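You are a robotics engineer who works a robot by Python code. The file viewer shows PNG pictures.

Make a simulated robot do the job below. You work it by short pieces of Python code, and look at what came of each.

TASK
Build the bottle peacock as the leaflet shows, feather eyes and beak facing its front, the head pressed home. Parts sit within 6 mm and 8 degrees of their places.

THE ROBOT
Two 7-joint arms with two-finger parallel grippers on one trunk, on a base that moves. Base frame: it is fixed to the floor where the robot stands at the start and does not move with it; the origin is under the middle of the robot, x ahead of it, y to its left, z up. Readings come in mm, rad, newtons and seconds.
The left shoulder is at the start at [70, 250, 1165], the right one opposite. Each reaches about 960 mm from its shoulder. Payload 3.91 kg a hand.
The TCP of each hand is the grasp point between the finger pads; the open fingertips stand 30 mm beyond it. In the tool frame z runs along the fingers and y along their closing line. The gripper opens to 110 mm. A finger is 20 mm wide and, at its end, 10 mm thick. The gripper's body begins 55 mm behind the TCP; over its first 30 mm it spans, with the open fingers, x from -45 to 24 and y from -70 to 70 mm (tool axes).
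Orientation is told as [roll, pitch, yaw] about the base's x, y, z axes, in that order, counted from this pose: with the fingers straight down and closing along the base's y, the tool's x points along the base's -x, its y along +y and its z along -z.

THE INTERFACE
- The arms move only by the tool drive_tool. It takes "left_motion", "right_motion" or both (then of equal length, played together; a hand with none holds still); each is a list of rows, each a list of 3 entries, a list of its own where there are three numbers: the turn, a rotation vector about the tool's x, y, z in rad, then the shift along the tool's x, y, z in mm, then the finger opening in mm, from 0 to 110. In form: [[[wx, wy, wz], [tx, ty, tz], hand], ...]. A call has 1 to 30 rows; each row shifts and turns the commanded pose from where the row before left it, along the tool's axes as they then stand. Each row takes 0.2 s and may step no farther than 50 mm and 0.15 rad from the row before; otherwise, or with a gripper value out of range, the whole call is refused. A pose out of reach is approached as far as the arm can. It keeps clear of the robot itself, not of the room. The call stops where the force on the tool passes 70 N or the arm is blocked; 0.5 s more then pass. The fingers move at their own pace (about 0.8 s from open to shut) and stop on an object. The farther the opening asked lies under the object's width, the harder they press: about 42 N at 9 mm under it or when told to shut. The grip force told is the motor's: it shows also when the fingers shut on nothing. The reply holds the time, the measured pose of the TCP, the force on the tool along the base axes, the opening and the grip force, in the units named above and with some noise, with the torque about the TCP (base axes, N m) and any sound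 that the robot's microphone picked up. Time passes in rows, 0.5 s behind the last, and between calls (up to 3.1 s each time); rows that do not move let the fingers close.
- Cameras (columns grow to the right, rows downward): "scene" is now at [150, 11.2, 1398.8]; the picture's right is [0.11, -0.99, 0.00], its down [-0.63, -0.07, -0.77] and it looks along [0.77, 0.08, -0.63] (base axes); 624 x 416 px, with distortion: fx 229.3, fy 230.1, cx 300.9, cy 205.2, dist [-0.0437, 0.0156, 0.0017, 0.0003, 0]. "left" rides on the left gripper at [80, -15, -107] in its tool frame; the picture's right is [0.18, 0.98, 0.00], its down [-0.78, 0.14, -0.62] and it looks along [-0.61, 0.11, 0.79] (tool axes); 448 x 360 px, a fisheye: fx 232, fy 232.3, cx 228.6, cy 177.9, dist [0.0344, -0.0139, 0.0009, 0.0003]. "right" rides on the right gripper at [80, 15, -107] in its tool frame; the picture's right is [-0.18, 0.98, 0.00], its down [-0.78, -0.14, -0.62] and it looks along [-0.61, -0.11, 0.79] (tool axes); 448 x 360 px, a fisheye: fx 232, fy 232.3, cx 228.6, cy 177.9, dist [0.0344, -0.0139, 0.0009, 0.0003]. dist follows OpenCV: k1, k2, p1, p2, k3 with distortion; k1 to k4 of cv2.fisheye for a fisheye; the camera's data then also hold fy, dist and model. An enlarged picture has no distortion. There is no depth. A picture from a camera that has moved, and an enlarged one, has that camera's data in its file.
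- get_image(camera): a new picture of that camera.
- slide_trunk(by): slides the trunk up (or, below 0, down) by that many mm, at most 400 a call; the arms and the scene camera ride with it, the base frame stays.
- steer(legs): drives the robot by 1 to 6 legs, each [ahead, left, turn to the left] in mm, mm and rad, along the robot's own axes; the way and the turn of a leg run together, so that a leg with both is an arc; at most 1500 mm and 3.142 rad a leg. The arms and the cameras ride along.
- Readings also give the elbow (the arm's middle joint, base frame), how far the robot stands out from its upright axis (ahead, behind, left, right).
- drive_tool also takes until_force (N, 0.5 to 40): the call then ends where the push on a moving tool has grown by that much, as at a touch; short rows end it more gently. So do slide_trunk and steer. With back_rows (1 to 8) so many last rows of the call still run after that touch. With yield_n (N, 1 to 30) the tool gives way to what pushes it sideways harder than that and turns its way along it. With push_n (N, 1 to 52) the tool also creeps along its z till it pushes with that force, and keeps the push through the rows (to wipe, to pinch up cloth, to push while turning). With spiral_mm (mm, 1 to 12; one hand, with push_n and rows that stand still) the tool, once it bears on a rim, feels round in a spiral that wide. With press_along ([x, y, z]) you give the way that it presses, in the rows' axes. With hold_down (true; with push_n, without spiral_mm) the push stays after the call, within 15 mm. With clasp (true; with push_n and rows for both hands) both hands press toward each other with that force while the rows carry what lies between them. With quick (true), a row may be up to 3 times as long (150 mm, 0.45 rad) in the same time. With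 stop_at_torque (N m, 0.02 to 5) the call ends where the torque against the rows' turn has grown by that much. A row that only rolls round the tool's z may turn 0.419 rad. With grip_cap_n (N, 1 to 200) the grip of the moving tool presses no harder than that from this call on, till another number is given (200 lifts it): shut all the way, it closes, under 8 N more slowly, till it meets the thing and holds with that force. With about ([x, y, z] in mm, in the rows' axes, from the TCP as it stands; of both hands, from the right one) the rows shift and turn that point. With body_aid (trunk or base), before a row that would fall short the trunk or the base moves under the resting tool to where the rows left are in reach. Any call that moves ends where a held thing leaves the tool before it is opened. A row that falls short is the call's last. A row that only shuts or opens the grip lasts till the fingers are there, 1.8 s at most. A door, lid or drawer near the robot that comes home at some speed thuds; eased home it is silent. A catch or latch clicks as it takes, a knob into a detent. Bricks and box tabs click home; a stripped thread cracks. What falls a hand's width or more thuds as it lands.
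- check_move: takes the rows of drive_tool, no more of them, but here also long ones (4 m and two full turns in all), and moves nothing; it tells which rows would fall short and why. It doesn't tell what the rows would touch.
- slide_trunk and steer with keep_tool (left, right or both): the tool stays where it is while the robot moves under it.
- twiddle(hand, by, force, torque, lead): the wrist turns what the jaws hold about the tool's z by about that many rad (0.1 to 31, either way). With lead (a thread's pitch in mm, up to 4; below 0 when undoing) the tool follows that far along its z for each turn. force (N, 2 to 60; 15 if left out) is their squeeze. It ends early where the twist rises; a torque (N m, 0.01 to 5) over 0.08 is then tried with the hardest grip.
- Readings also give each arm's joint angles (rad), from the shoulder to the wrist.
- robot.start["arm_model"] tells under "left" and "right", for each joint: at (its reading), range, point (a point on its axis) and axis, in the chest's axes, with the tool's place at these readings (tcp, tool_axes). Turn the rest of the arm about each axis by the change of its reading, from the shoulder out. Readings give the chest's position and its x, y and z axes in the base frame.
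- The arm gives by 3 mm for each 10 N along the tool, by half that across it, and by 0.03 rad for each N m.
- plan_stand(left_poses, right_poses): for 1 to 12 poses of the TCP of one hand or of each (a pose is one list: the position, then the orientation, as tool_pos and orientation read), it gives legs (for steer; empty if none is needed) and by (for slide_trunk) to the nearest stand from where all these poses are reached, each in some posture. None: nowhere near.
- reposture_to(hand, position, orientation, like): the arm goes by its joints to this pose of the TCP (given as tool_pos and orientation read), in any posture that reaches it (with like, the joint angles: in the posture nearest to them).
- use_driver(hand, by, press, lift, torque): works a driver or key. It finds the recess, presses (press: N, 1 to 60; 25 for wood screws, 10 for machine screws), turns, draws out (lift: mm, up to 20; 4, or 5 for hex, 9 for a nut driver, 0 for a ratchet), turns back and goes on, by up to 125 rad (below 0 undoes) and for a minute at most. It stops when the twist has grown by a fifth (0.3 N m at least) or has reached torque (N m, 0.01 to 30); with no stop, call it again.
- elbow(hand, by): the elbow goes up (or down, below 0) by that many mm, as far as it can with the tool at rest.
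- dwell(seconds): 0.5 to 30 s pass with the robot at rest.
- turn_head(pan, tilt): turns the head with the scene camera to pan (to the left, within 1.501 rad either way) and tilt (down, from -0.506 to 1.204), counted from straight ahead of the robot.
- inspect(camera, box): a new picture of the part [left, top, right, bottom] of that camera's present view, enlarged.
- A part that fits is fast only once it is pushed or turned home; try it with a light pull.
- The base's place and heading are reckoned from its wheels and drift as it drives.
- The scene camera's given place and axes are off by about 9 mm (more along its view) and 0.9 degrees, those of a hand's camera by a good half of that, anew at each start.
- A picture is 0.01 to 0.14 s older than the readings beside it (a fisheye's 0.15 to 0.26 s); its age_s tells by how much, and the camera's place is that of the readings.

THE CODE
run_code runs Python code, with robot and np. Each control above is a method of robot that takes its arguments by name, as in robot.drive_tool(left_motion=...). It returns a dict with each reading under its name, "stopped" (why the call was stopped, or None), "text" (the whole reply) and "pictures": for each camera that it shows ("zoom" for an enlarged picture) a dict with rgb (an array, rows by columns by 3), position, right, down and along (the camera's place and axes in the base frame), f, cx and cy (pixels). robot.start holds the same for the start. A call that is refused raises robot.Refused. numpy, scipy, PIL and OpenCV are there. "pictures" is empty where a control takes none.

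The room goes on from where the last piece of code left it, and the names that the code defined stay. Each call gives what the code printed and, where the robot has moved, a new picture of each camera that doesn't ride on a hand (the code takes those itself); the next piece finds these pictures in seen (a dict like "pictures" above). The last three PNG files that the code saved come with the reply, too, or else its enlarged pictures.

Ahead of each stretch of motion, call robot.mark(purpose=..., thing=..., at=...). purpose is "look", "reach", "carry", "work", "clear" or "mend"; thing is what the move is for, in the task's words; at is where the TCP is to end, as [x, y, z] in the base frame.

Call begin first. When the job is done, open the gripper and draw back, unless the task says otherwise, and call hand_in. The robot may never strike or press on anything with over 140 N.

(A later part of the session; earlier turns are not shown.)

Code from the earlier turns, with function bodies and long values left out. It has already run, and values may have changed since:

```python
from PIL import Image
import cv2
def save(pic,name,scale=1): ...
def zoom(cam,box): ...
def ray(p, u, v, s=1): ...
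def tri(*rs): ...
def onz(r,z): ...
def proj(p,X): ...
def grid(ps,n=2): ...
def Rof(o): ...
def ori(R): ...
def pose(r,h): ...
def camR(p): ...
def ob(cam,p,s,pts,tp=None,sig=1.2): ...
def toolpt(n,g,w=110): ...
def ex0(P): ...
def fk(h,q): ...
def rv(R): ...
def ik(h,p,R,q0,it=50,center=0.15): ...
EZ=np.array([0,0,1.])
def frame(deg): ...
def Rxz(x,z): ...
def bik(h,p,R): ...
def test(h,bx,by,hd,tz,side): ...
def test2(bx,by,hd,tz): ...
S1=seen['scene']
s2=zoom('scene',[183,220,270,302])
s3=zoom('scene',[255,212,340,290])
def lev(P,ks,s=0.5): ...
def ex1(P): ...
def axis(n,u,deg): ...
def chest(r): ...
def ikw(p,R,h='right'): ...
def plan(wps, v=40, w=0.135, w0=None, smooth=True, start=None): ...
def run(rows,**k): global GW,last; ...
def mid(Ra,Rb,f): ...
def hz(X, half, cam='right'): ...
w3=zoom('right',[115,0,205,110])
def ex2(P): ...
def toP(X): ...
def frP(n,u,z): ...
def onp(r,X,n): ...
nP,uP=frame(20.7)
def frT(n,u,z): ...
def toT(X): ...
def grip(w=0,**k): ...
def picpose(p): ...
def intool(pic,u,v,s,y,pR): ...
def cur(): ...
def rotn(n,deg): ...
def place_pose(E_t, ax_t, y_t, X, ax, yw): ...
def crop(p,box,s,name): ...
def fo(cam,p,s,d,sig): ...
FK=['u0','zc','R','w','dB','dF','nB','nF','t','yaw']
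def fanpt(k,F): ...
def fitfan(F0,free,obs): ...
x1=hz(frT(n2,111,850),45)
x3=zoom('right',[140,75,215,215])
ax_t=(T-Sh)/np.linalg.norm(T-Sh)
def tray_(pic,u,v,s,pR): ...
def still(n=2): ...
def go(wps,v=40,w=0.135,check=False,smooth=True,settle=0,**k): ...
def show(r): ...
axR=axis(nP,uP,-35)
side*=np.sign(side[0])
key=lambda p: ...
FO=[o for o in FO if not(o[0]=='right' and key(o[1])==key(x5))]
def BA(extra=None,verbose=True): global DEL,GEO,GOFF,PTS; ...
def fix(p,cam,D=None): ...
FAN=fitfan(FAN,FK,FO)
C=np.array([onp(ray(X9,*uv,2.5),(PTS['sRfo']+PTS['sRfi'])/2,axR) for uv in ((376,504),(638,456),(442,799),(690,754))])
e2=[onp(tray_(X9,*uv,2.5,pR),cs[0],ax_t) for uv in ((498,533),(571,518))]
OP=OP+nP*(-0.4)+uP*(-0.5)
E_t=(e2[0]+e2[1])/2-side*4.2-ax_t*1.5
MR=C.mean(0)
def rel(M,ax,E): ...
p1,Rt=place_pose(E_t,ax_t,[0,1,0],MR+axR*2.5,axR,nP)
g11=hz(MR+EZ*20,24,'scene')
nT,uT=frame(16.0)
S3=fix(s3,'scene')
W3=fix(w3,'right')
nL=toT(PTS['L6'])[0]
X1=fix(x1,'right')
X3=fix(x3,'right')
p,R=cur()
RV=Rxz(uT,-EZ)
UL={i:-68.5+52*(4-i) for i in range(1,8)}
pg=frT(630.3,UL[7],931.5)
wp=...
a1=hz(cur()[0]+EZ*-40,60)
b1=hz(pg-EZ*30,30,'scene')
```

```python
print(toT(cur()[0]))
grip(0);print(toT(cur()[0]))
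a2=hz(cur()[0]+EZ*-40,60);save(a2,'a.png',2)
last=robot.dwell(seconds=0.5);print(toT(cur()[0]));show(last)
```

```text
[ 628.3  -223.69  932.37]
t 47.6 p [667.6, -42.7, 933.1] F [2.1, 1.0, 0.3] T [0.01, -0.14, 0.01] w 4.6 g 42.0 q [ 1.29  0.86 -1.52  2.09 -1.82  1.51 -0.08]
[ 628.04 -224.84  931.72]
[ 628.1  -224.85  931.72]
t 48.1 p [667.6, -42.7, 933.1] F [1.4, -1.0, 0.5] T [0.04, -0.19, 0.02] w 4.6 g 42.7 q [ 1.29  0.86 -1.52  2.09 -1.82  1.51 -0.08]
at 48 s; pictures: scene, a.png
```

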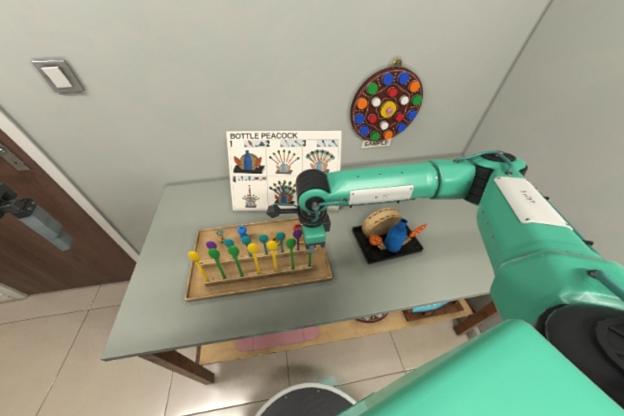

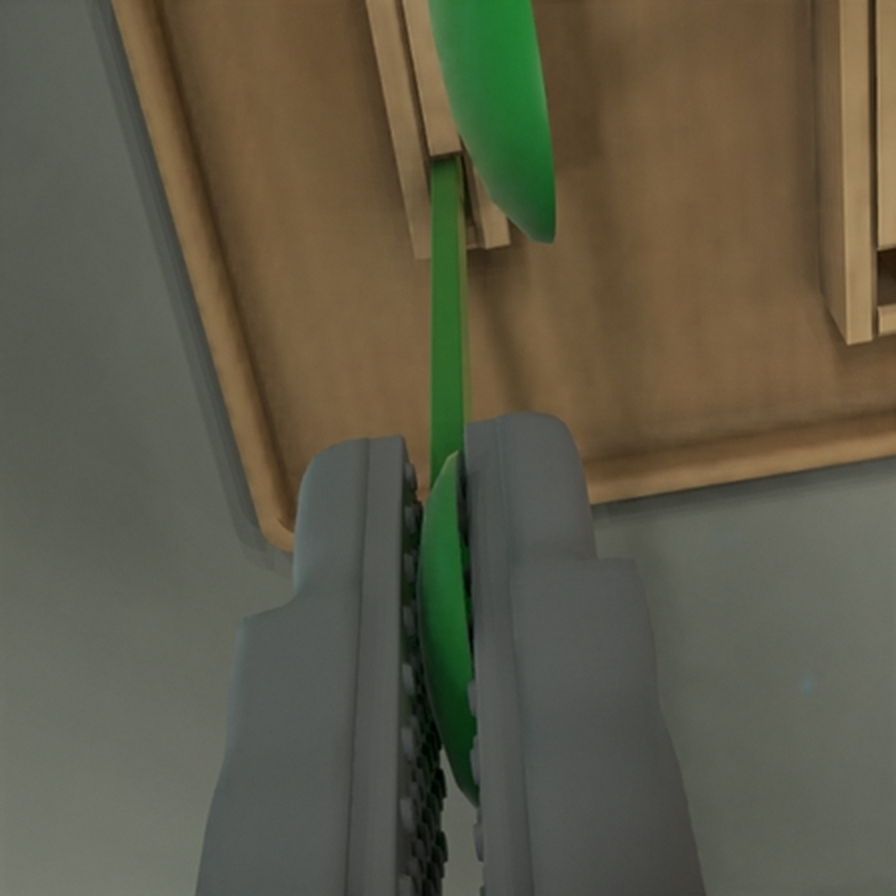

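```python
PG=cur()
def slot(row,k):
    th=(3-k)*FAN['dB'] if row=='B' else (2.5-k)*FAN['dF']
    ax=axis(nP,uP,th); return frP(FAN['n'+row],FAN['u0'],FAN['zc'])+ax*FAN['R'],ax,th
M,ax,th=slot('B',0)
robot.mark(purpose='carry',thing='green feather',at=(M+ax*122).tolist())
p,R=cur()
go([(p+EZ*12+nT*2.3,RV,0,10),(p+EZ*45+nT*2.3,RV,0,22)])
def tp(X): p,R=cur();return p+R@np.array(X,float)
a3=hz(tp([0,0,100]),32);b3=hz(tp([0,0,90]),28,'scene');save(a3,'a.png',2.5);save(b3,'b.png',2.5)
```

```text
t 49.3 p [668.5, -43.3, 978.0] F [-0.2, 0.1, -0.6] T [0.02, 0.02, 0.04] w 4.6 g 41.4 q [ 1.35  0.86 -1.47  2.11 -1.72  1.59 -0.08]
  rows 4 err [ 0.28  1.45 -0.45] [-0.16  0.46  0.12]
at 49 s; pictures: scene, a.png, b.png
```

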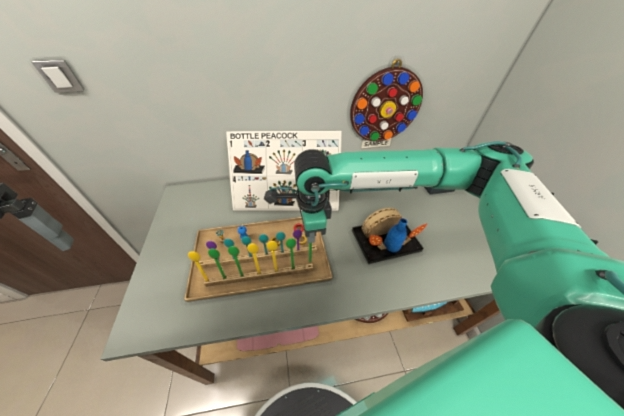

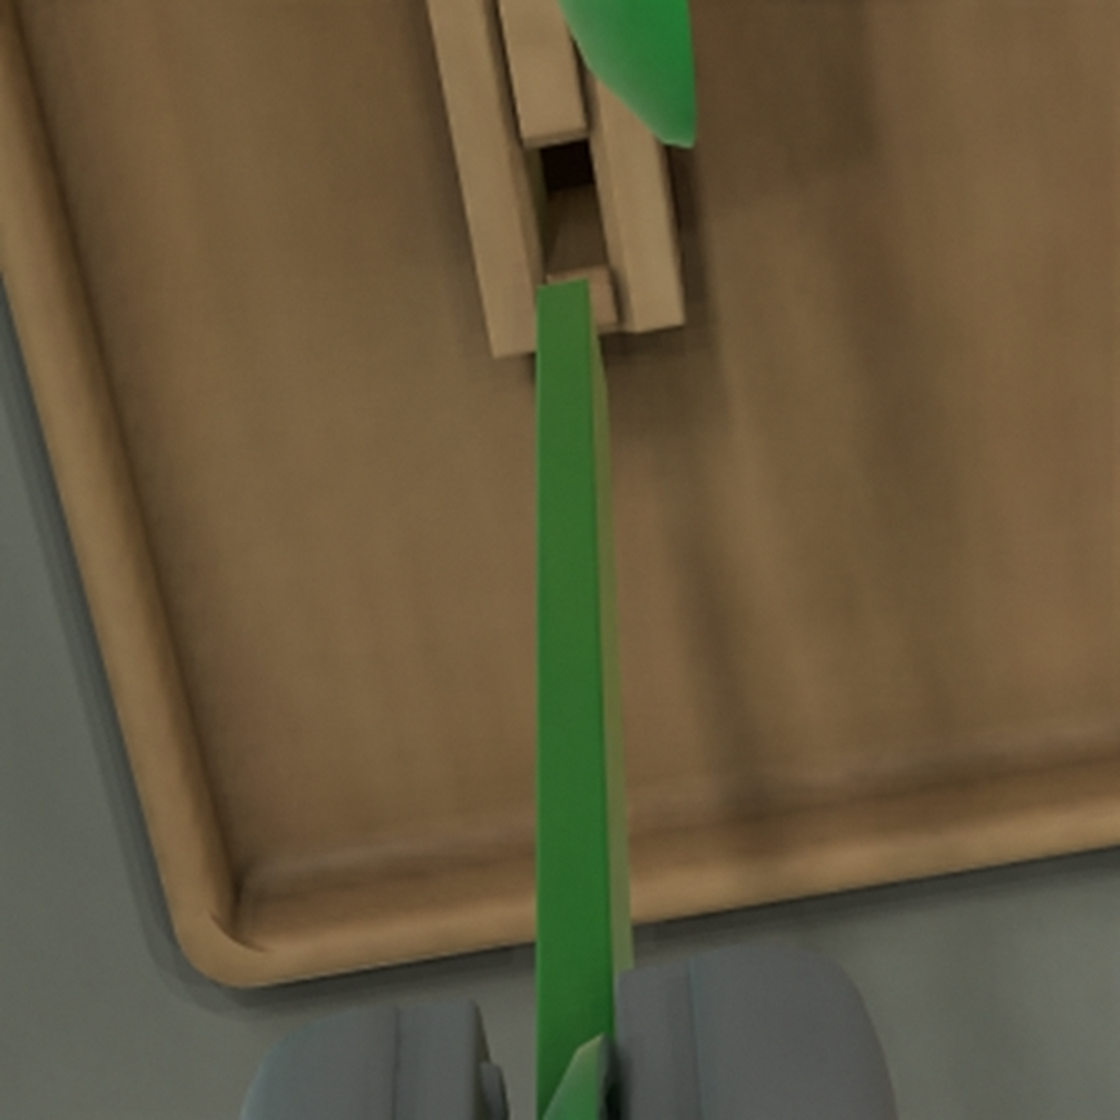

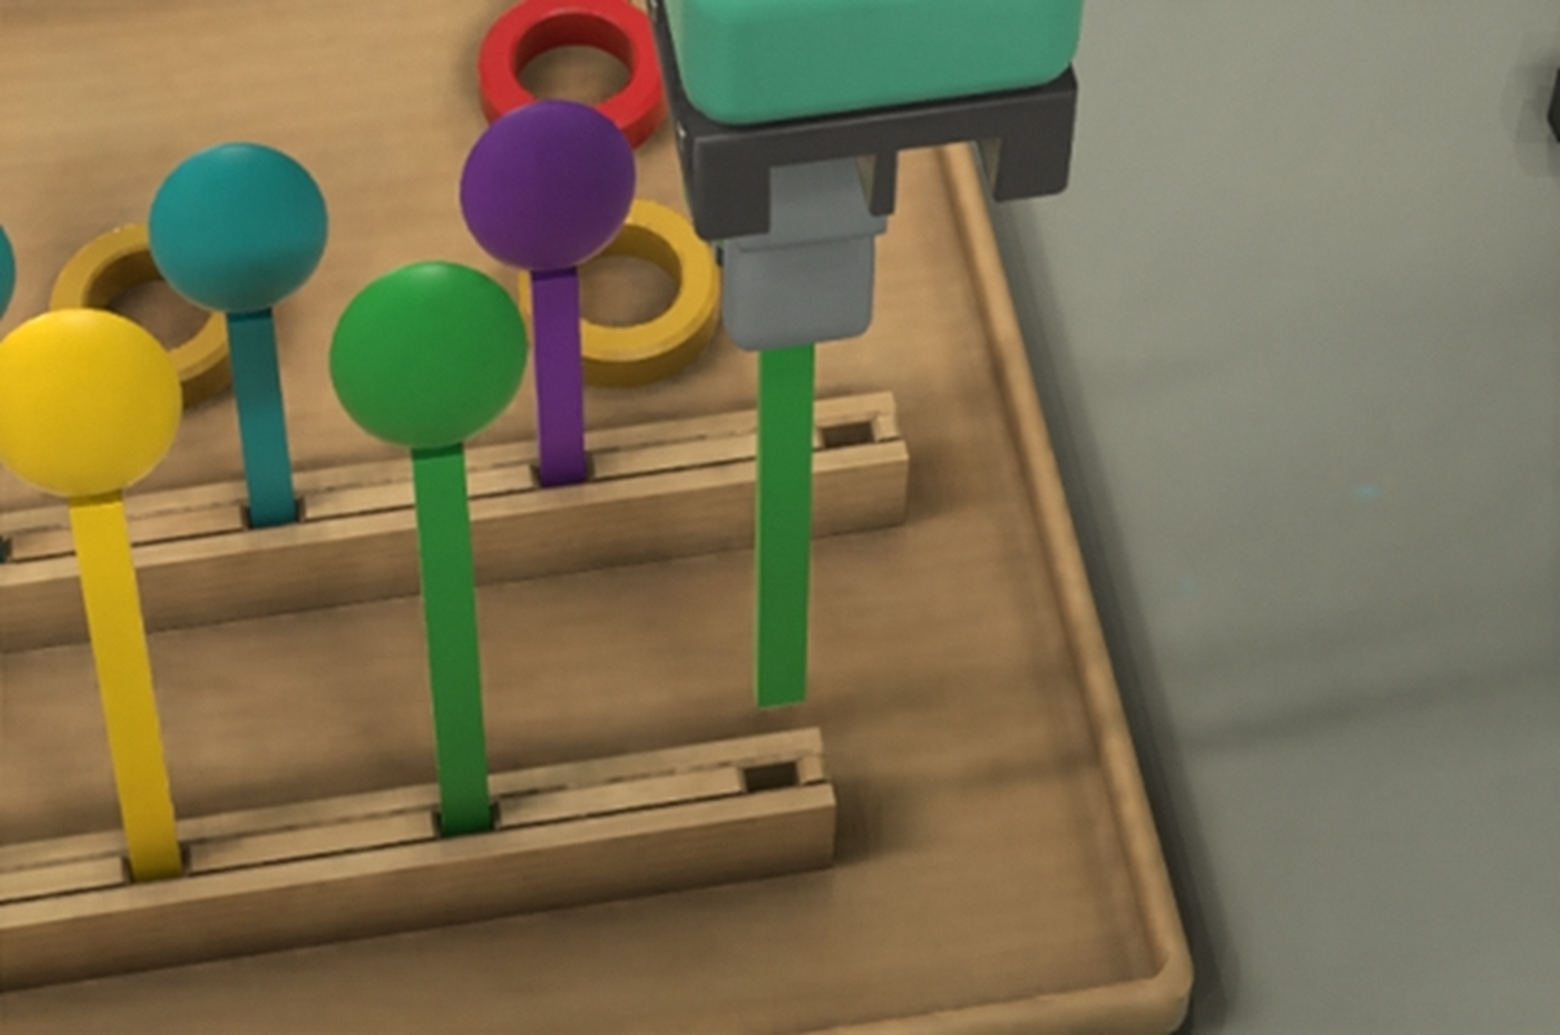

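```python
pR=picpose(a3);A3=fix(a3,'right');B3=fix(b3,'scene')
for uv in ((758,708),(806,705),(760,349),(815,345)): print(uv,intool(B3,*uv,2.5,-0.8,pR))
for z in (144,146,148):
    print([onp(tray_(A3,*uv,2.5,pR),np.array([0,0,z]),EZ) for uv in ((538,287),(587,279))])
print(onp(tray_(A3,603,1036,2.5,pR),np.array([0,2.7,0]),np.array([0,1.,0])))
def Rfe(f,tilt): return rotn(nP,-tilt)@rotn(EZ,-175.3*f)@RV
print(Rfe(1,50)@[0,0,-1],axis(nP,uP,50),Rfe(1,0)[:,0],-uP)
def dense(keys,Lz,g=0,n=4):
    # keys: (E,f,tilt,speed)
    out=[]
    for a,b in zip(keys[:-1],keys[1:]):
        for t in np.arange(1,n+1)/n:
            R=Rfe(a[1]+(b[1]-a[1])*t,a[2]+(b[2]-a[2])*t);E=a[0]+(b[0]-a[0])*t
            out.append((E-R@Lz,R,g,b[3]))
    return out
E_t=np.array([0,1,146.])
keys=[(tp(E_t),0,0,40),(frP(5,235,885),.3,0,40),(frP(50,160,920),.68,20,40),(M+ax*50,.97,48,35),(M+ax*14,1,th,14)]
wp=dense(keys,E_t);go(wp,w=0.145,check=True)
```

```text
(758, 708) [  2.22  -0.8  147.3 ]
(806, 705) [ -5.84  -0.8  148.57]
(760, 349) [ 3.18 -0.8  46.35]
(815, 345) [-5.11 -0.8  47.26]
[array([  4.01,  -0.61, 144.  ]), array([  3.92,   2.75, 144.  ])]
[array([  3.39,  -0.71, 146.  ]), array([  3.31,   2.68, 146.  ])]
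[array([  2.78,  -0.8 , 148.  ]), array([  2.69,   2.61, 148.  ])]
[11.7   2.7  22.15]
[-0.27  0.72  0.64] [-0.27  0.72  0.64] [ 0.35 -0.94  0.  ] [ 0.35 -0.94 -0.  ]
26 every row is in reach
at 49 s; pictures: scene
```

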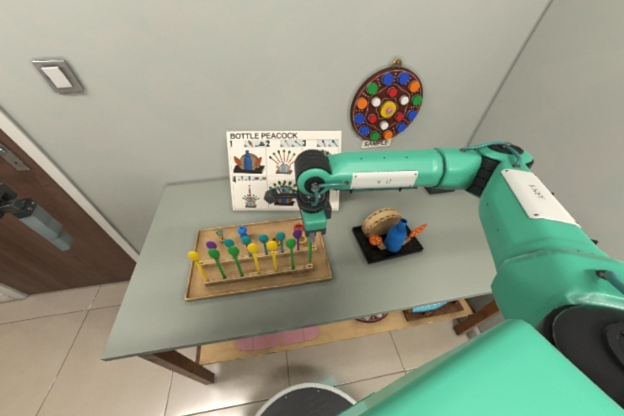

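```python
E_t=np.array([-1.2,0.95,147.5]);ax_t=np.array([0.004,0,-1.])
wp=dense(keys,E_t);go(wp,w=0.145,settle=2)
def settle():
    global last
    a=cur()[0]
    for i in range(3):
        last=robot.dwell(seconds=0.5);b=cur()[0]
        if np.linalg.norm(a-b)<0.35: break
        a=b
    print('settled after',i+1)
settle()
print('depth,lat,n',rel(M,ax,E_t))
def mark_(pic,X,s,name,col=(255,0,0)):
    im=np.array(Image.fromarray(pic['rgb']).resize((int(pic['rgb'].shape[1]*s),int(pic['rgb'].shape[0]*s)),Image.LANCZOS))
    for u,v in (proj(pic,np.array(X))+.5)*s-.5: cv2.circle(im,(int(round(u)),int(round(v))),3,col,-1)
    Image.fromarray(im).save(name)
def slotc(row,k): return [fanpt2(row,k,a,b) for a in (1,-1) for b in (-1,1)]
def fanpt2(row,k,a,b):
    M,ax,th=slot(row,k);return M+axis(nP,uP,th+90)*a*FAN['w']/2+nP*b*FAN['t']/2
def endc(): return [tp(E_t+[4.1,y,0]) for y in (-1.7,1.7)]
a4=hz(M,22);b4=hz(M+ax*20,22,'scene')
mark_(fix(a4,'right'),slotc('B',0)+endc(),2.5,'a.png');mark_(fix(b4,'scene'),slotc('B',0)+[tp(E_t+[x,1.7,0]) for x in (-4.1,4.1)],2,'b.png')
```

```text
t 55.0 p [798.8, -116.5, 968.9] F [-0.1, -0.7, 0.2] T [0.01, -0.02, 0.02] w 4.6 g 42.0 q [ 1.75  0.59 -2.18  1.74 -1.75  1.88  2.86]
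  rows 28 err [ 0.22 -1.7   1.2 ] [ 0.36 -0.11 -0.12]
settled after 1
depth,lat,n [-13.69  -1.34  -0.23]
at 56 s; pictures: scene, a.png, b.png
```

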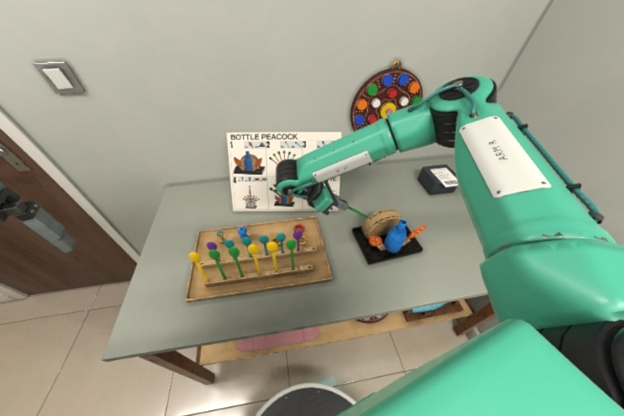

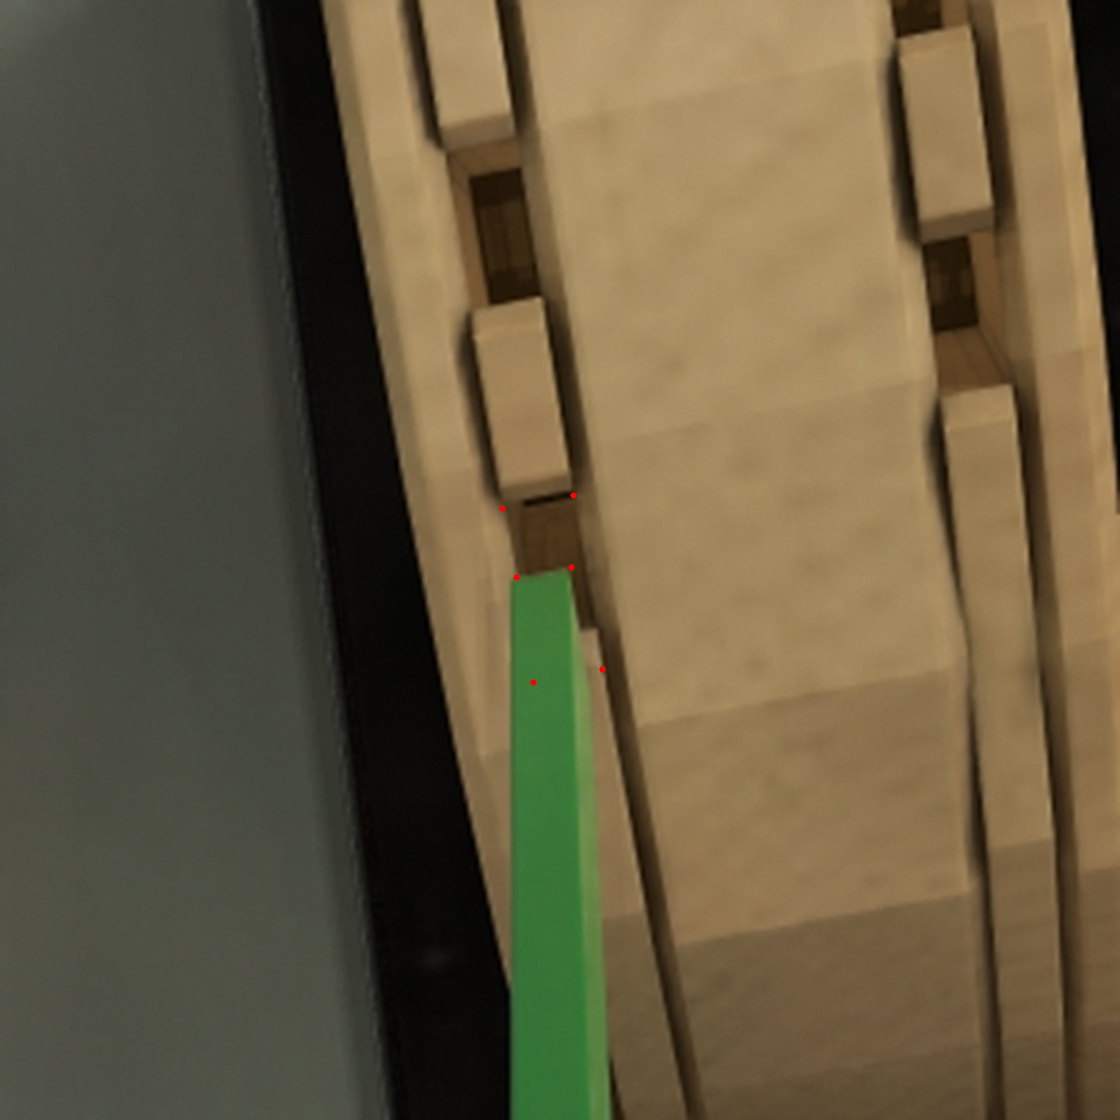

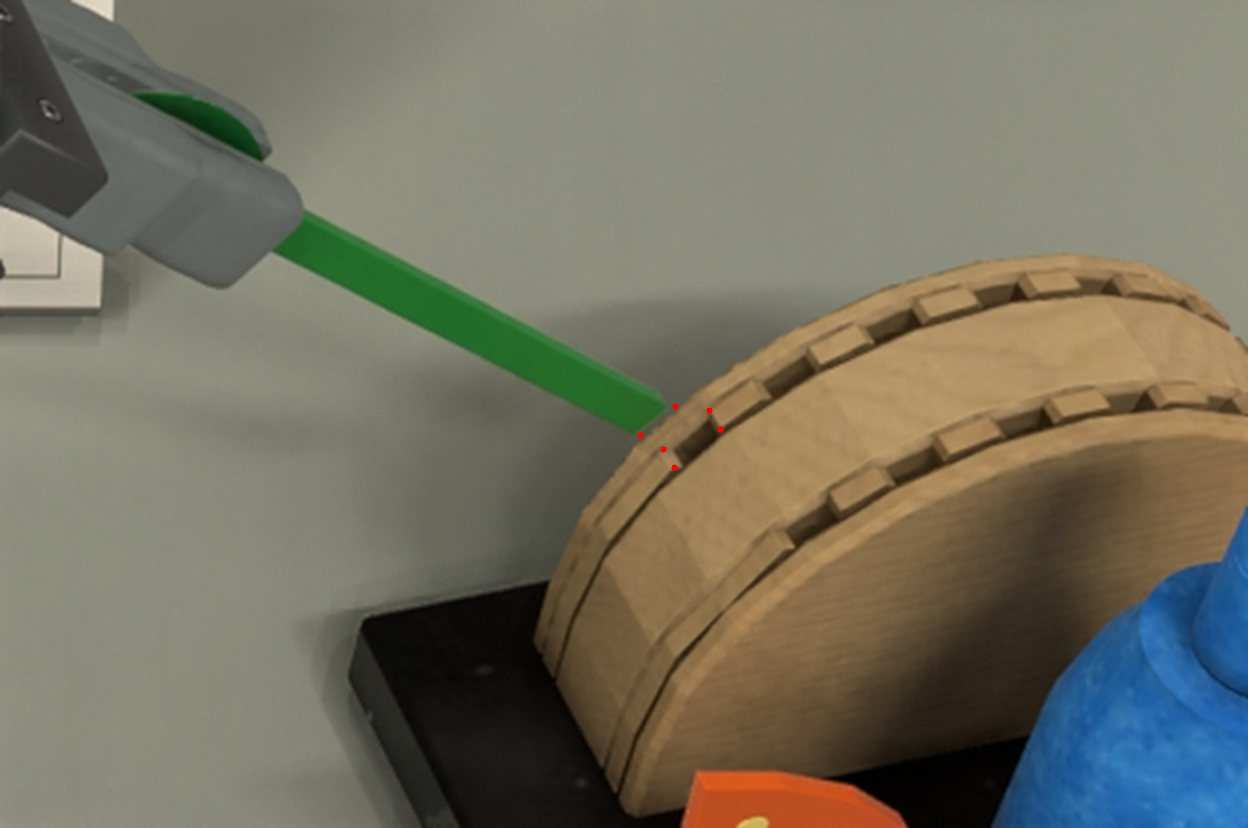

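```python
da={'B2lb':(440,128),'B2lf':(510,116),'B1rb':(475,332),'B1rf':(544,320),'B1lb':(500,487),'B1lf':(569,476),'F1rb':(900,60),'F1rf':(974,48),'F1lb':(918,220),'F1lf':(991,207),'F0rb':(945,429),'F0rf':(1016,417)}
fo('right',a4,2.5,da,0.12);ob('right',a4,2.5,{'f'+k:v for k,v in da.items()},None,1.2)
s=BA(ex2)
FAN=fitfan(FAN,FK,FO)
A4=fix(a4,'right');B4=fix(b4,'scene');pR=picpose(a4)
print({k:(proj(A4,fanpt(k,FAN))[0]*2.5+.75-uv).round(0).tolist() for k,uv in da.items()})
for uv in ((632,436),(667,408),(272,250),(303,222)): print(uv,intool(B4,*uv,2,2.65,pR))
for z in (146,): print([onp(tray_(A4,*uv,2.5,pR),np.array([0,0,z]),EZ) for uv in ((511,580),(569,570))])
```

```text
scene [ 0.32 -0.09  0.87] [ -7.92 -14.24  10.51] +- [0.03 0.02 0.02] [0.23 0.33 0.24]
left [-0.13 -0.29 -0.23] [-1.02 -2.04 11.28] +- [0.05 0.04 0.05] [0.13 0.21 0.3 ]
right [-0.49 -0.27  0.2 ] [-3.42  1.76 -5.69] +- [0.04 0.02 0.03] [0.11 0.2  0.3 ]
geo [  9.74   0.98  30.6   23.29  45.93  25.24 -63.54] rms 0.5644956932197195
[[-0.04 -0.03  0.04 -0.03 -0.36  0.65]
 [-0.01 -0.05  0.11 -0.06  1.85 -1.4 ]
 [-0.02 -0.05 -0.03 -0.24  0.8   1.77]
 [-0.05 -0.04  0.01 -1.    2.03  0.44]]
[('right', 'a_wingslot', [-0.1, -2.1]), ('right', 'r1L', [-0.0, 2.2])]
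{'u0': (-0.2, 0.07), 'zc': (817.63, 0.48), 'R': (70.93, 0.44), 'w': (11.32, 0.07), 'dB': (16.63, 0.11), 'dF': (16.66, 0.11), 'nB': (86.14, 0.05), 'nF': (58.13, 0.04), 't': (4.48, 0.05), 'yaw': (20.61, 0.05)} rms 1.339333290021644
{'B2lb': [0.0, 6.0], 'B2lf': [2.0, 3.0], 'B1rb': [-2.0, 1.0], 'B1rf': [0.0, -1.0], 'B1lb': [0.0, 4.0], 'B1lf': [1.0, 2.0], 'F1rb': [-1.0, -0.0], 'F1rf': [-1.0, -3.0], 'F1lb': [2.0, 8.0], 'F1lf': [2.0, 6.0], 'F0rb': [-1.0, -5.0], 'F0rf': [-1.0, -7.0]}
(632, 436) [ -5.7    2.65 146.03]
(667, 408) [  2.47   2.65 146.22]
(272, 250) [-3.98  2.65 41.69]
(303, 222) [ 3.2   2.65 41.63]
[array([  3.08,  -1.08, 146.  ]), array([  3.02,   2.47, 146.  ])]
at 56 s; pictures: none, as the robot has not moved
```

```python
E_t=np.array([-1.2,0.7,146.1]);ax_t=np.array([0.007,0,-1.]);ax_t/=np.linalg.norm(ax_t)
M,ax,th=slot('B',0)
def insert(M,ax,depth=27,f=6,so=6):
    print('before',rel(M,ax,E_t))
    p1,Rt=place_pose(E_t,ax_t,[0,1,0],M+ax*so,ax,-nP)
    go([(p1,Rt,0,3.5),(p1-ax*(so+depth),Rt,0)],v=4.5,until_force=f)
    d=rel(M,ax,E_t);print('depth,lat,n',d);return d
d=insert(M,ax)
a5=hz(M,30);b5=hz(M+ax*20,26,'scene');save(a5,'a.png',1.5);save(b5,'b.png',2)
```

```text
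before [-14.79  -0.58   0.08]
t 58.0 p [808.0, -143.0, 942.1] F [0.1, -0.4, 0.4] T [0.0, 0.0, 0.01] w 4.6 g 41.9 q [ 1.71  0.63 -2.22  1.73 -1.81  1.84  2.84]
  rows 11 err [0.55 1.38 1.25] [-0.03  0.11 -0.14]
depth,lat,n [25.35 -0.21  0.54]
at 58 s; pictures: scene, a.png, b.png
```

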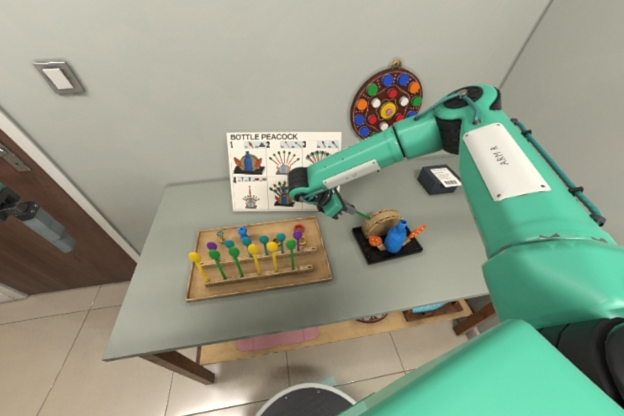

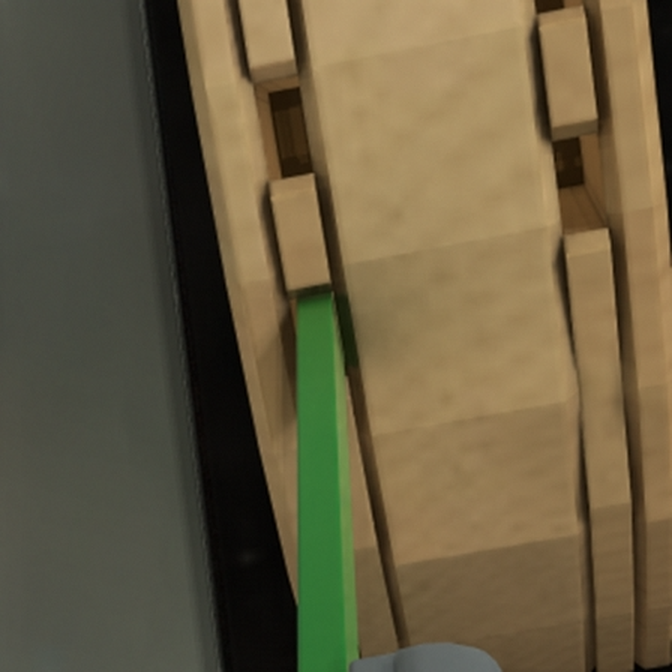

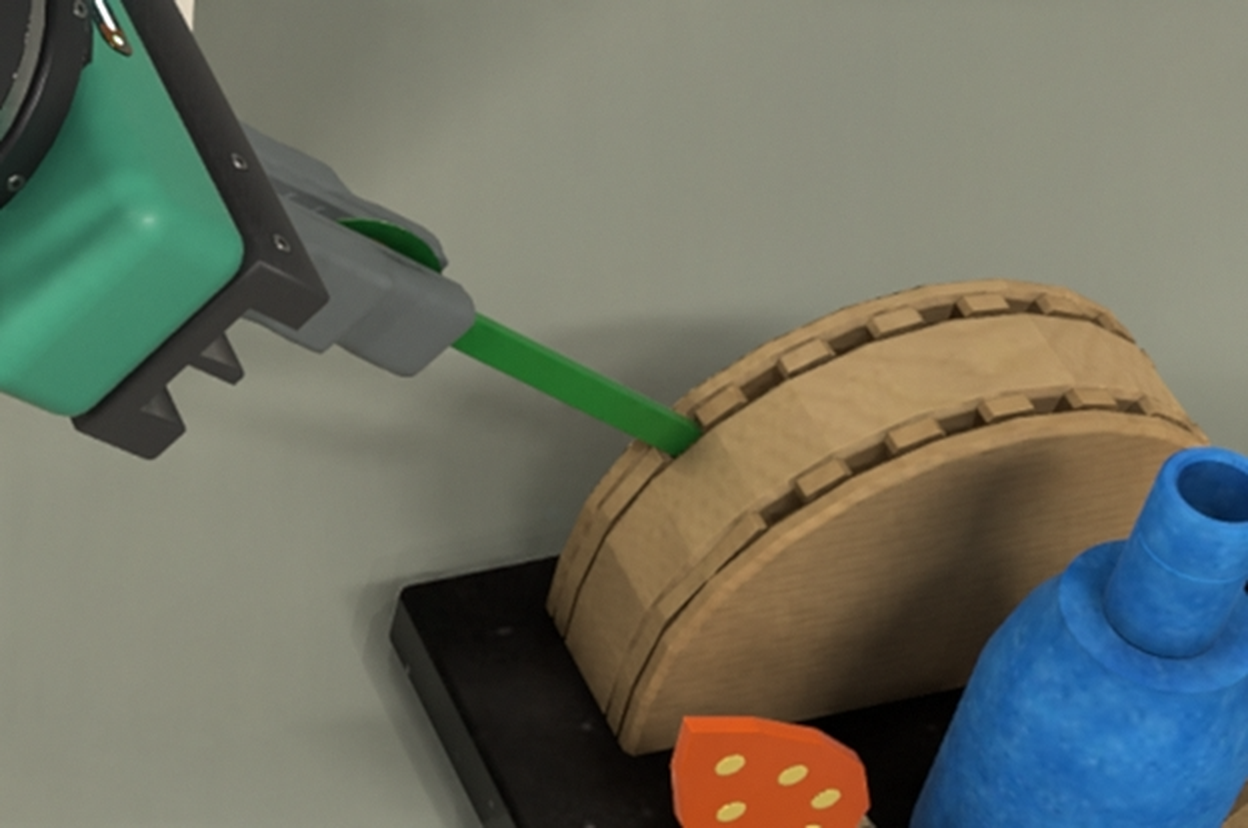

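```python
p,R=cur()
go([(p-ax*14,R,0)],v=3,until_force=6,smooth=False)
print(rel(M,ax,E_t))
```

```text
t 59.0 p [807.7, -142.9, 941.8] F [0.1, 0.9, 2.4] T [-0.03, -0.07, 0.03] w 4.6 g 42.2 q [ 1.71  0.63 -2.22  1.74 -1.82  1.84  2.84]
  >> ["stopped in row 3 (right hand): the force on the tool changed by as much as was asked; the commanded pose now lies on the row's line, as far along as t"]
  rows 5 err [-3.79 11.45  8.01] [ 0.02 -0.23  0.21]
[24.98  1.27  1.81]
at 59 s; pictures: scene
```

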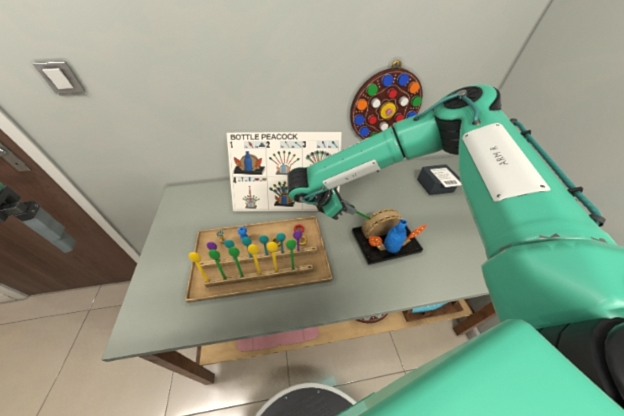

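```python
FT=np.array([0,0,30.])
def release(ax,g=16):
    p,R=cur();robot.mark(purpose='clear',thing=THING,at=(p+ax*55).tolist())
    run([[[0,0,0],[0,0,0],g]])
def to_rack(ax,th,n,u,ztip,thing,g=16,lean=4.0,hover=62,check=False):
    global THING
    THING=thing
    p,R=cur();F0=p+R@FT;F1=F0+ax*56;q=toP(F1)
    tgt=frT(n+lean,u,ztip)
    if not check: robot.mark(purpose='reach',thing=thing,at=(frT(n,u,ztip)+EZ*30).tolist())
    k2=frP(30,q[1]*(0.6 if th<0 else 1.0)+15,max(q[2]+20,1010))
    k4=tgt+EZ*hover; k3=k2+(k4-k2)*.8; k3[2]=max(k4[2]+28,k2[2]-35)
    f2=.8
    w1=[(p+ax*56,R,g,22)]
    w2=dense([(F1,1,th,40),(k2,f2,th*.6,40),(k3,.12,0,42),(k4,0,0,30)],FT)
    w2=[(a,b,g+(40-g)*min(1,(i+1)/8),v) for i,(a,b,_,v) in enumerate(w2)]
    go(w1+w2,w=0.147,check=check)
    if check: return
    go([(tgt+EZ*45,RV,40,24),(tgt+EZ*30,RV,38,14)],settle=1)
def pick(n,u,ztip):
    global PG
    pg=frT(n,u,ztip+30)
    rows=plan([(pg,RV,14,1.6)],smooth=False)
    if len(rows)>3: rows=plan([(pg,RV,14,np.linalg.norm(pg-cur()[0])/2.99)],smooth=False)
    run(rows+[[[0,0,0],[0,0,0],0]]);PG=cur();print('grip at',toT(PG[0]))
def carry(row,k,L,check=False):
    global E_t,ax_t,M,ax,th
    M,ax,th=slot(row,k)
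    E_t=np.array([-0.3,0.8,PG[0][2]-785.6]);ax_t=np.array([0,0,-1.])
    if not check: robot.mark(purpose='carry',thing=THING,at=(M+ax*(E_t[2]-25)).tolist())
    p,R=cur();E0=p+R@E_t;e=toT(E0)
    app=M+ax*58;q=toP(app);nf=FAN['n'+row]
    k1=E0+EZ*34
    if row=='B':
        k2=frT(e[0]+32,e[1]-12,900); k3=frT(e[0]+36,min(e[1]-50,-200),938)
    else:
        k2=frT(e[0]-25,e[1]-15,900); k3=frT(e[0]-35,min(e[1]-50,-200),945)
    if th>10:
        k4=frP(nf-(30 if row=='B' else 38),q[1]+15,max(q[2]+18,935)); t4=th*.7
    else:
        k4=frP(nf-(42 if row=='B' else 36),q[1]+(0 if th>-10 else -5),max(q[2]+8,955)); t4=th*.75
    k5=app-nP*4
    d=np.array([np.linalg.norm(b-a) for a,b in ((k1,k2),(k2,k3),(k3,k4),(k4,k5))])*[0.8,1,1,0.6];f=np.cumsum(d)/d.sum()
    keys=[(k1,0,0,30),(k2,f[0],0,40),(k3,f[1],0,42),(k4,f[2],t4,42),(k5,1,th,30),(M+ax*14,1,th,17)]
    wp=[(p+EZ*34,RV,0,17)]+dense(keys,E_t)
    rows=plan(wp,w=0.147);print('rows',len(rows))
    if check: print(robot.check_move(right_motion=rows[:30])['text']);return wp
    go(wp,w=0.147);settle();look()
def look():
    global a4,b4,pR
    print('depth,lat,n',rel(M,ax,E_t))
    a4=hz(M+ax*6,20);b4=hz(M+ax*40,24,'scene');pR=picpose(a4)
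    rk=[(r,k) for r in 'BF' for k in range(7 if r=='B' else 6) if np.linalg.norm(slot(r,k)[0]-M)<1][0]
    A=fix(a4,'right');print('pred end px',(proj(A,endc())*2+.5).round(0).tolist(),'slot',(proj(A,slotc(*rk))*2+.5).round(0).tolist())
    B=fix(b4,'scene');pts=[tp(E_t+[x,1.7,z]) for z in (0,40-E_t[2]) for x in (-4.1,4.1)];print('pred scene px',(proj(B,pts)*2+.5).round(0).tolist())
    mark_(A,slotc(*rk)+endc(),2,'a.png');mark_(B,slotc(*rk)+pts,2,'b.png')
THING='green feather'
release(ax)
to_rack(ax,th,630.3,UL[5],901.5,'yellow feather',check=True)
```

```text
t 59.6 p [808.2, -145.6, 939.7] F [-0.1, 1.2, 0.3] T [0.02, -0.02, 0.0] w 15.5 g 0.1 q [ 1.71  0.64 -2.22  1.74 -1.82  1.84  2.84]
26 every row is in reach
at 60 s; pictures: scene
```

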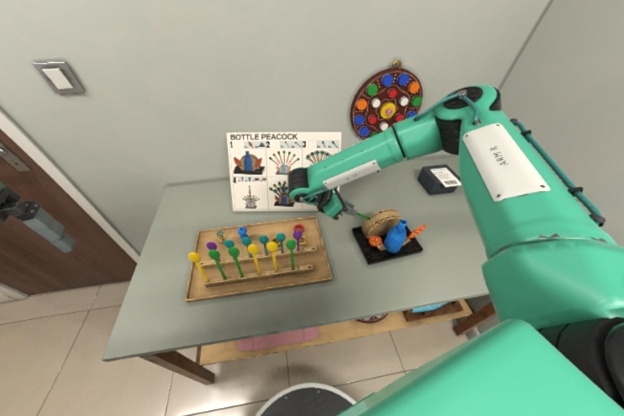

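```python
to_rack(ax,th,630.3,UL[5],901.5,'yellow feather')
a1=hz(tp([0,0,40]),60);b1=zoom('scene',[335,190,440,266]);save(a1,'a.png',1.5);save(b1,'b.png',2)
B1=fix(b1,'scene');print(proj(B1,[PTS['dFL'],PTS['dML'],PTS['dFR']])*2+.5)
```

```text
t 65.2 p [640.9, 57.3, 994.7] F [0.3, 0.2, -0.4] T [-0.04, -0.02, 0.01] w 39.5 g 0.0 q [ 1.66  0.57 -1.8   1.96 -1.57  1.38  0.06]
  rows 26 err [-2.14  0.82  0.58] [-0.05 -0.05  0.33]
t 66.6 p [643.7, 57.8, 931.2] F [-0.2, -0.3, -0.3] T [-0.02, 0.01, 0.0] w 37.5 g 0.0 q [ 1.6   0.56 -1.87  1.92 -1.65  1.3   0.07]
  rows 6 err [ 1.68 -0.72  0.44] [-0.4   0.14 -0.32]
[[415.52 714.91]
 [365.25 569.11]
 [950.48 628.87]]
at 67 s; pictures: scene, a.png, b.png
```

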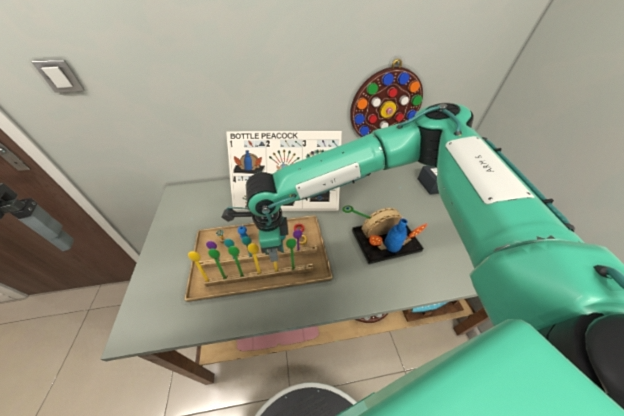

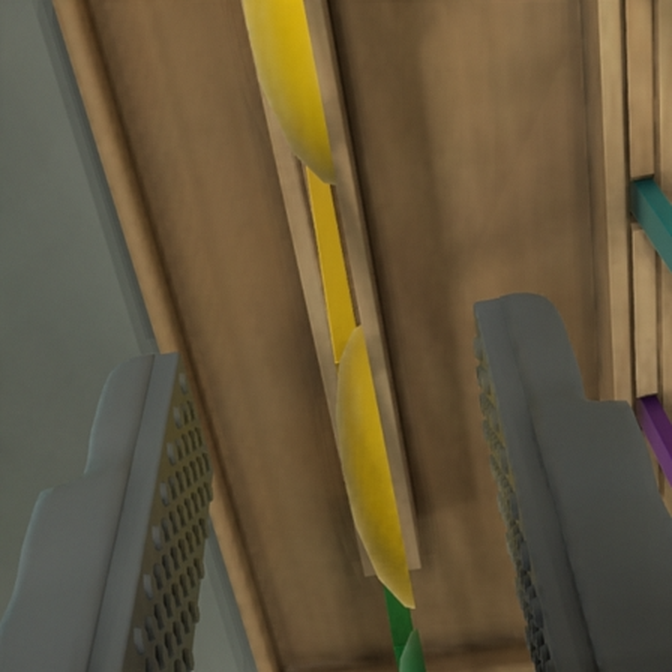

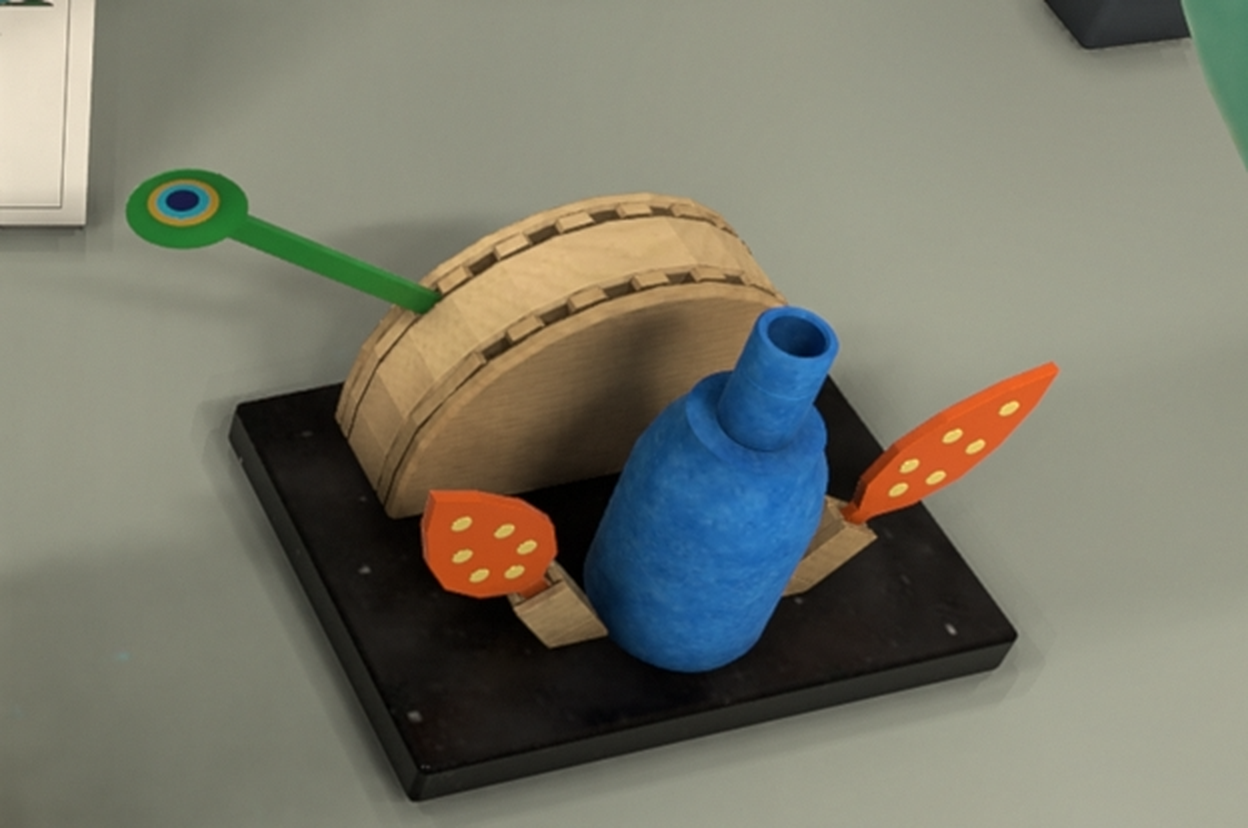

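```python
pick(630.3,UL[5],901.5)
wp=carry('B',1,0,check=True)
for w in wp[::3]: print(toP(w[0]+w[1]@E_t),toP(w[0]))
```

```text
t 67.8 p [638.9, 57.7, 931.7] F [-0.6, -0.5, -0.6] T [0.03, 0.03, -0.02] w 4.3 g 41.9 q [ 1.59  0.56 -1.87  1.94 -1.67  1.29  0.08]
grip at [ 630.38 -120.93  931.33]
rows 28
every row is in reach
[  0.31 393.15 819.6 ] [ -0.47 393.52 965.33]
[ 24.05 382.02 879.9 ] [  23.48  382.66 1025.63]
[ 31.04 345.01 919.  ] [  30.79  345.83 1064.73]
[ 36.76 255.11 939.36] [  37.13  270.66 1084.26]
[ 56.14  85.5  943.45] [  56.98  142.95 1077.38]
[ 75.64  74.25 929.95] [  76.45  148.56 1055.31]
[ 84.14  58.44 907.05] [  84.94  138.11 1029.08]
at 68 s; pictures: scene
```

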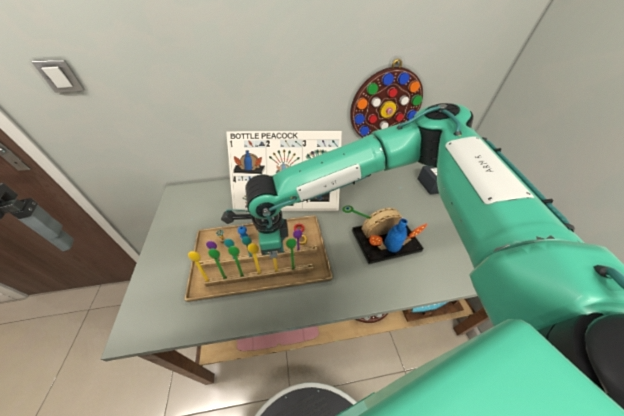

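```python
carry('B',1,0)
```

```text
rows 28
t 73.9 p [812.6, -164.4, 1009.1] F [0.0, -0.2, 0.3] T [0.0, 0.0, 0.01] w 4.3 g 41.8 q [ 1.86  0.86 -2.1   1.86 -1.72  1.75  2.7 ]
  rows 28 err [-1.58 -1.27 -1.77] [ 0.2  -0.02 -0.15]
settled after 1
depth,lat,n [-12.33   0.84  -2.03]
pred end px [[440.0, 450.0], [485.0, 442.0]] slot [[483.0, 509.0], [428.0, 519.0], [458.0, 364.0], [401.0, 375.0]]
pred scene px [[654.0, 516.0], [692.0, 494.0], [458.0, 235.0], [499.0, 210.0]]
at 74 s; pictures: scene, a.png, b.png
```

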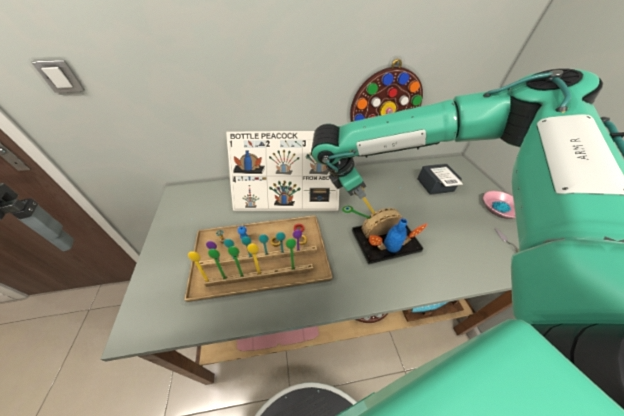

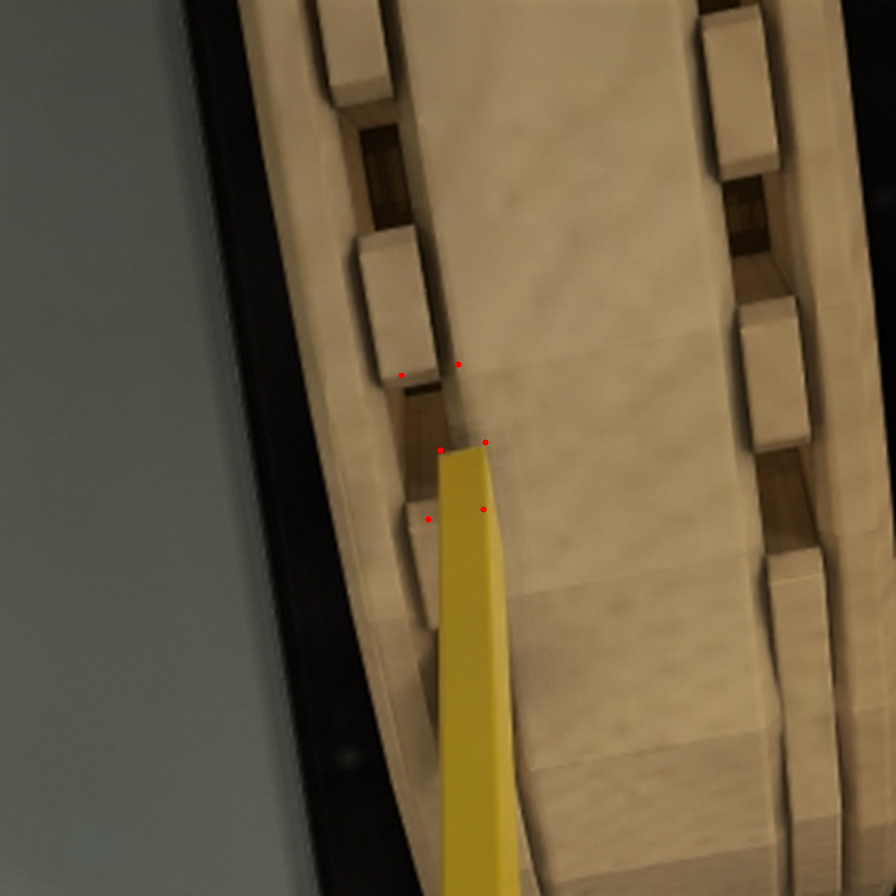

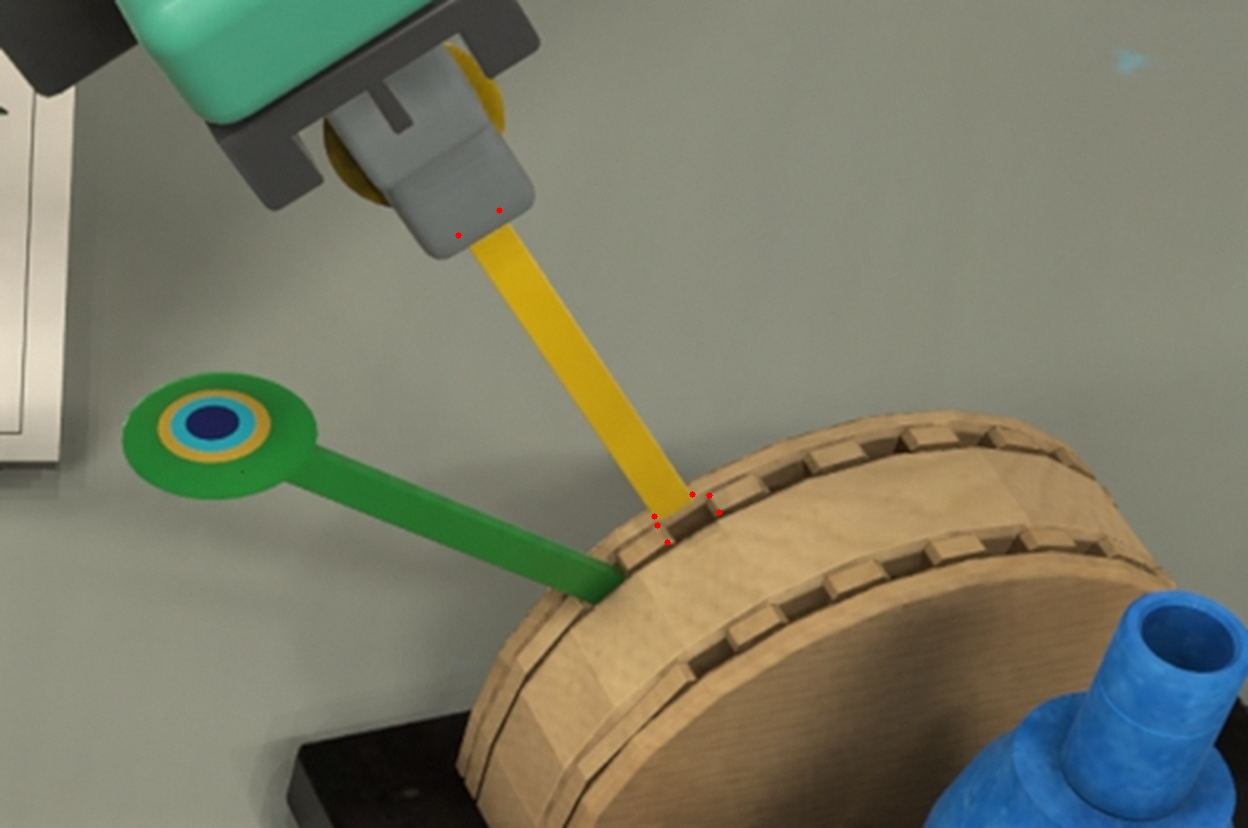

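```python
for dt in (0.6,0.75):
    last=robot.dwell(seconds=dt);print(last['time'],rel(M,ax,E_t))
look()
```

```text
75.0 [-12.35   0.87  -2.11]
75.8 [-12.35   0.87  -2.11]
depth,lat,n [-12.35   0.87  -2.11]
pred end px [[440.0, 450.0], [485.0, 442.0]] slot [[482.0, 509.0], [427.0, 519.0], [457.0, 364.0], [400.0, 375.0]]
pred scene px [[654.0, 516.0], [692.0, 495.0], [458.0, 235.0], [499.0, 210.0]]
at 76 s; pictures: scene, a.png, b.png
```

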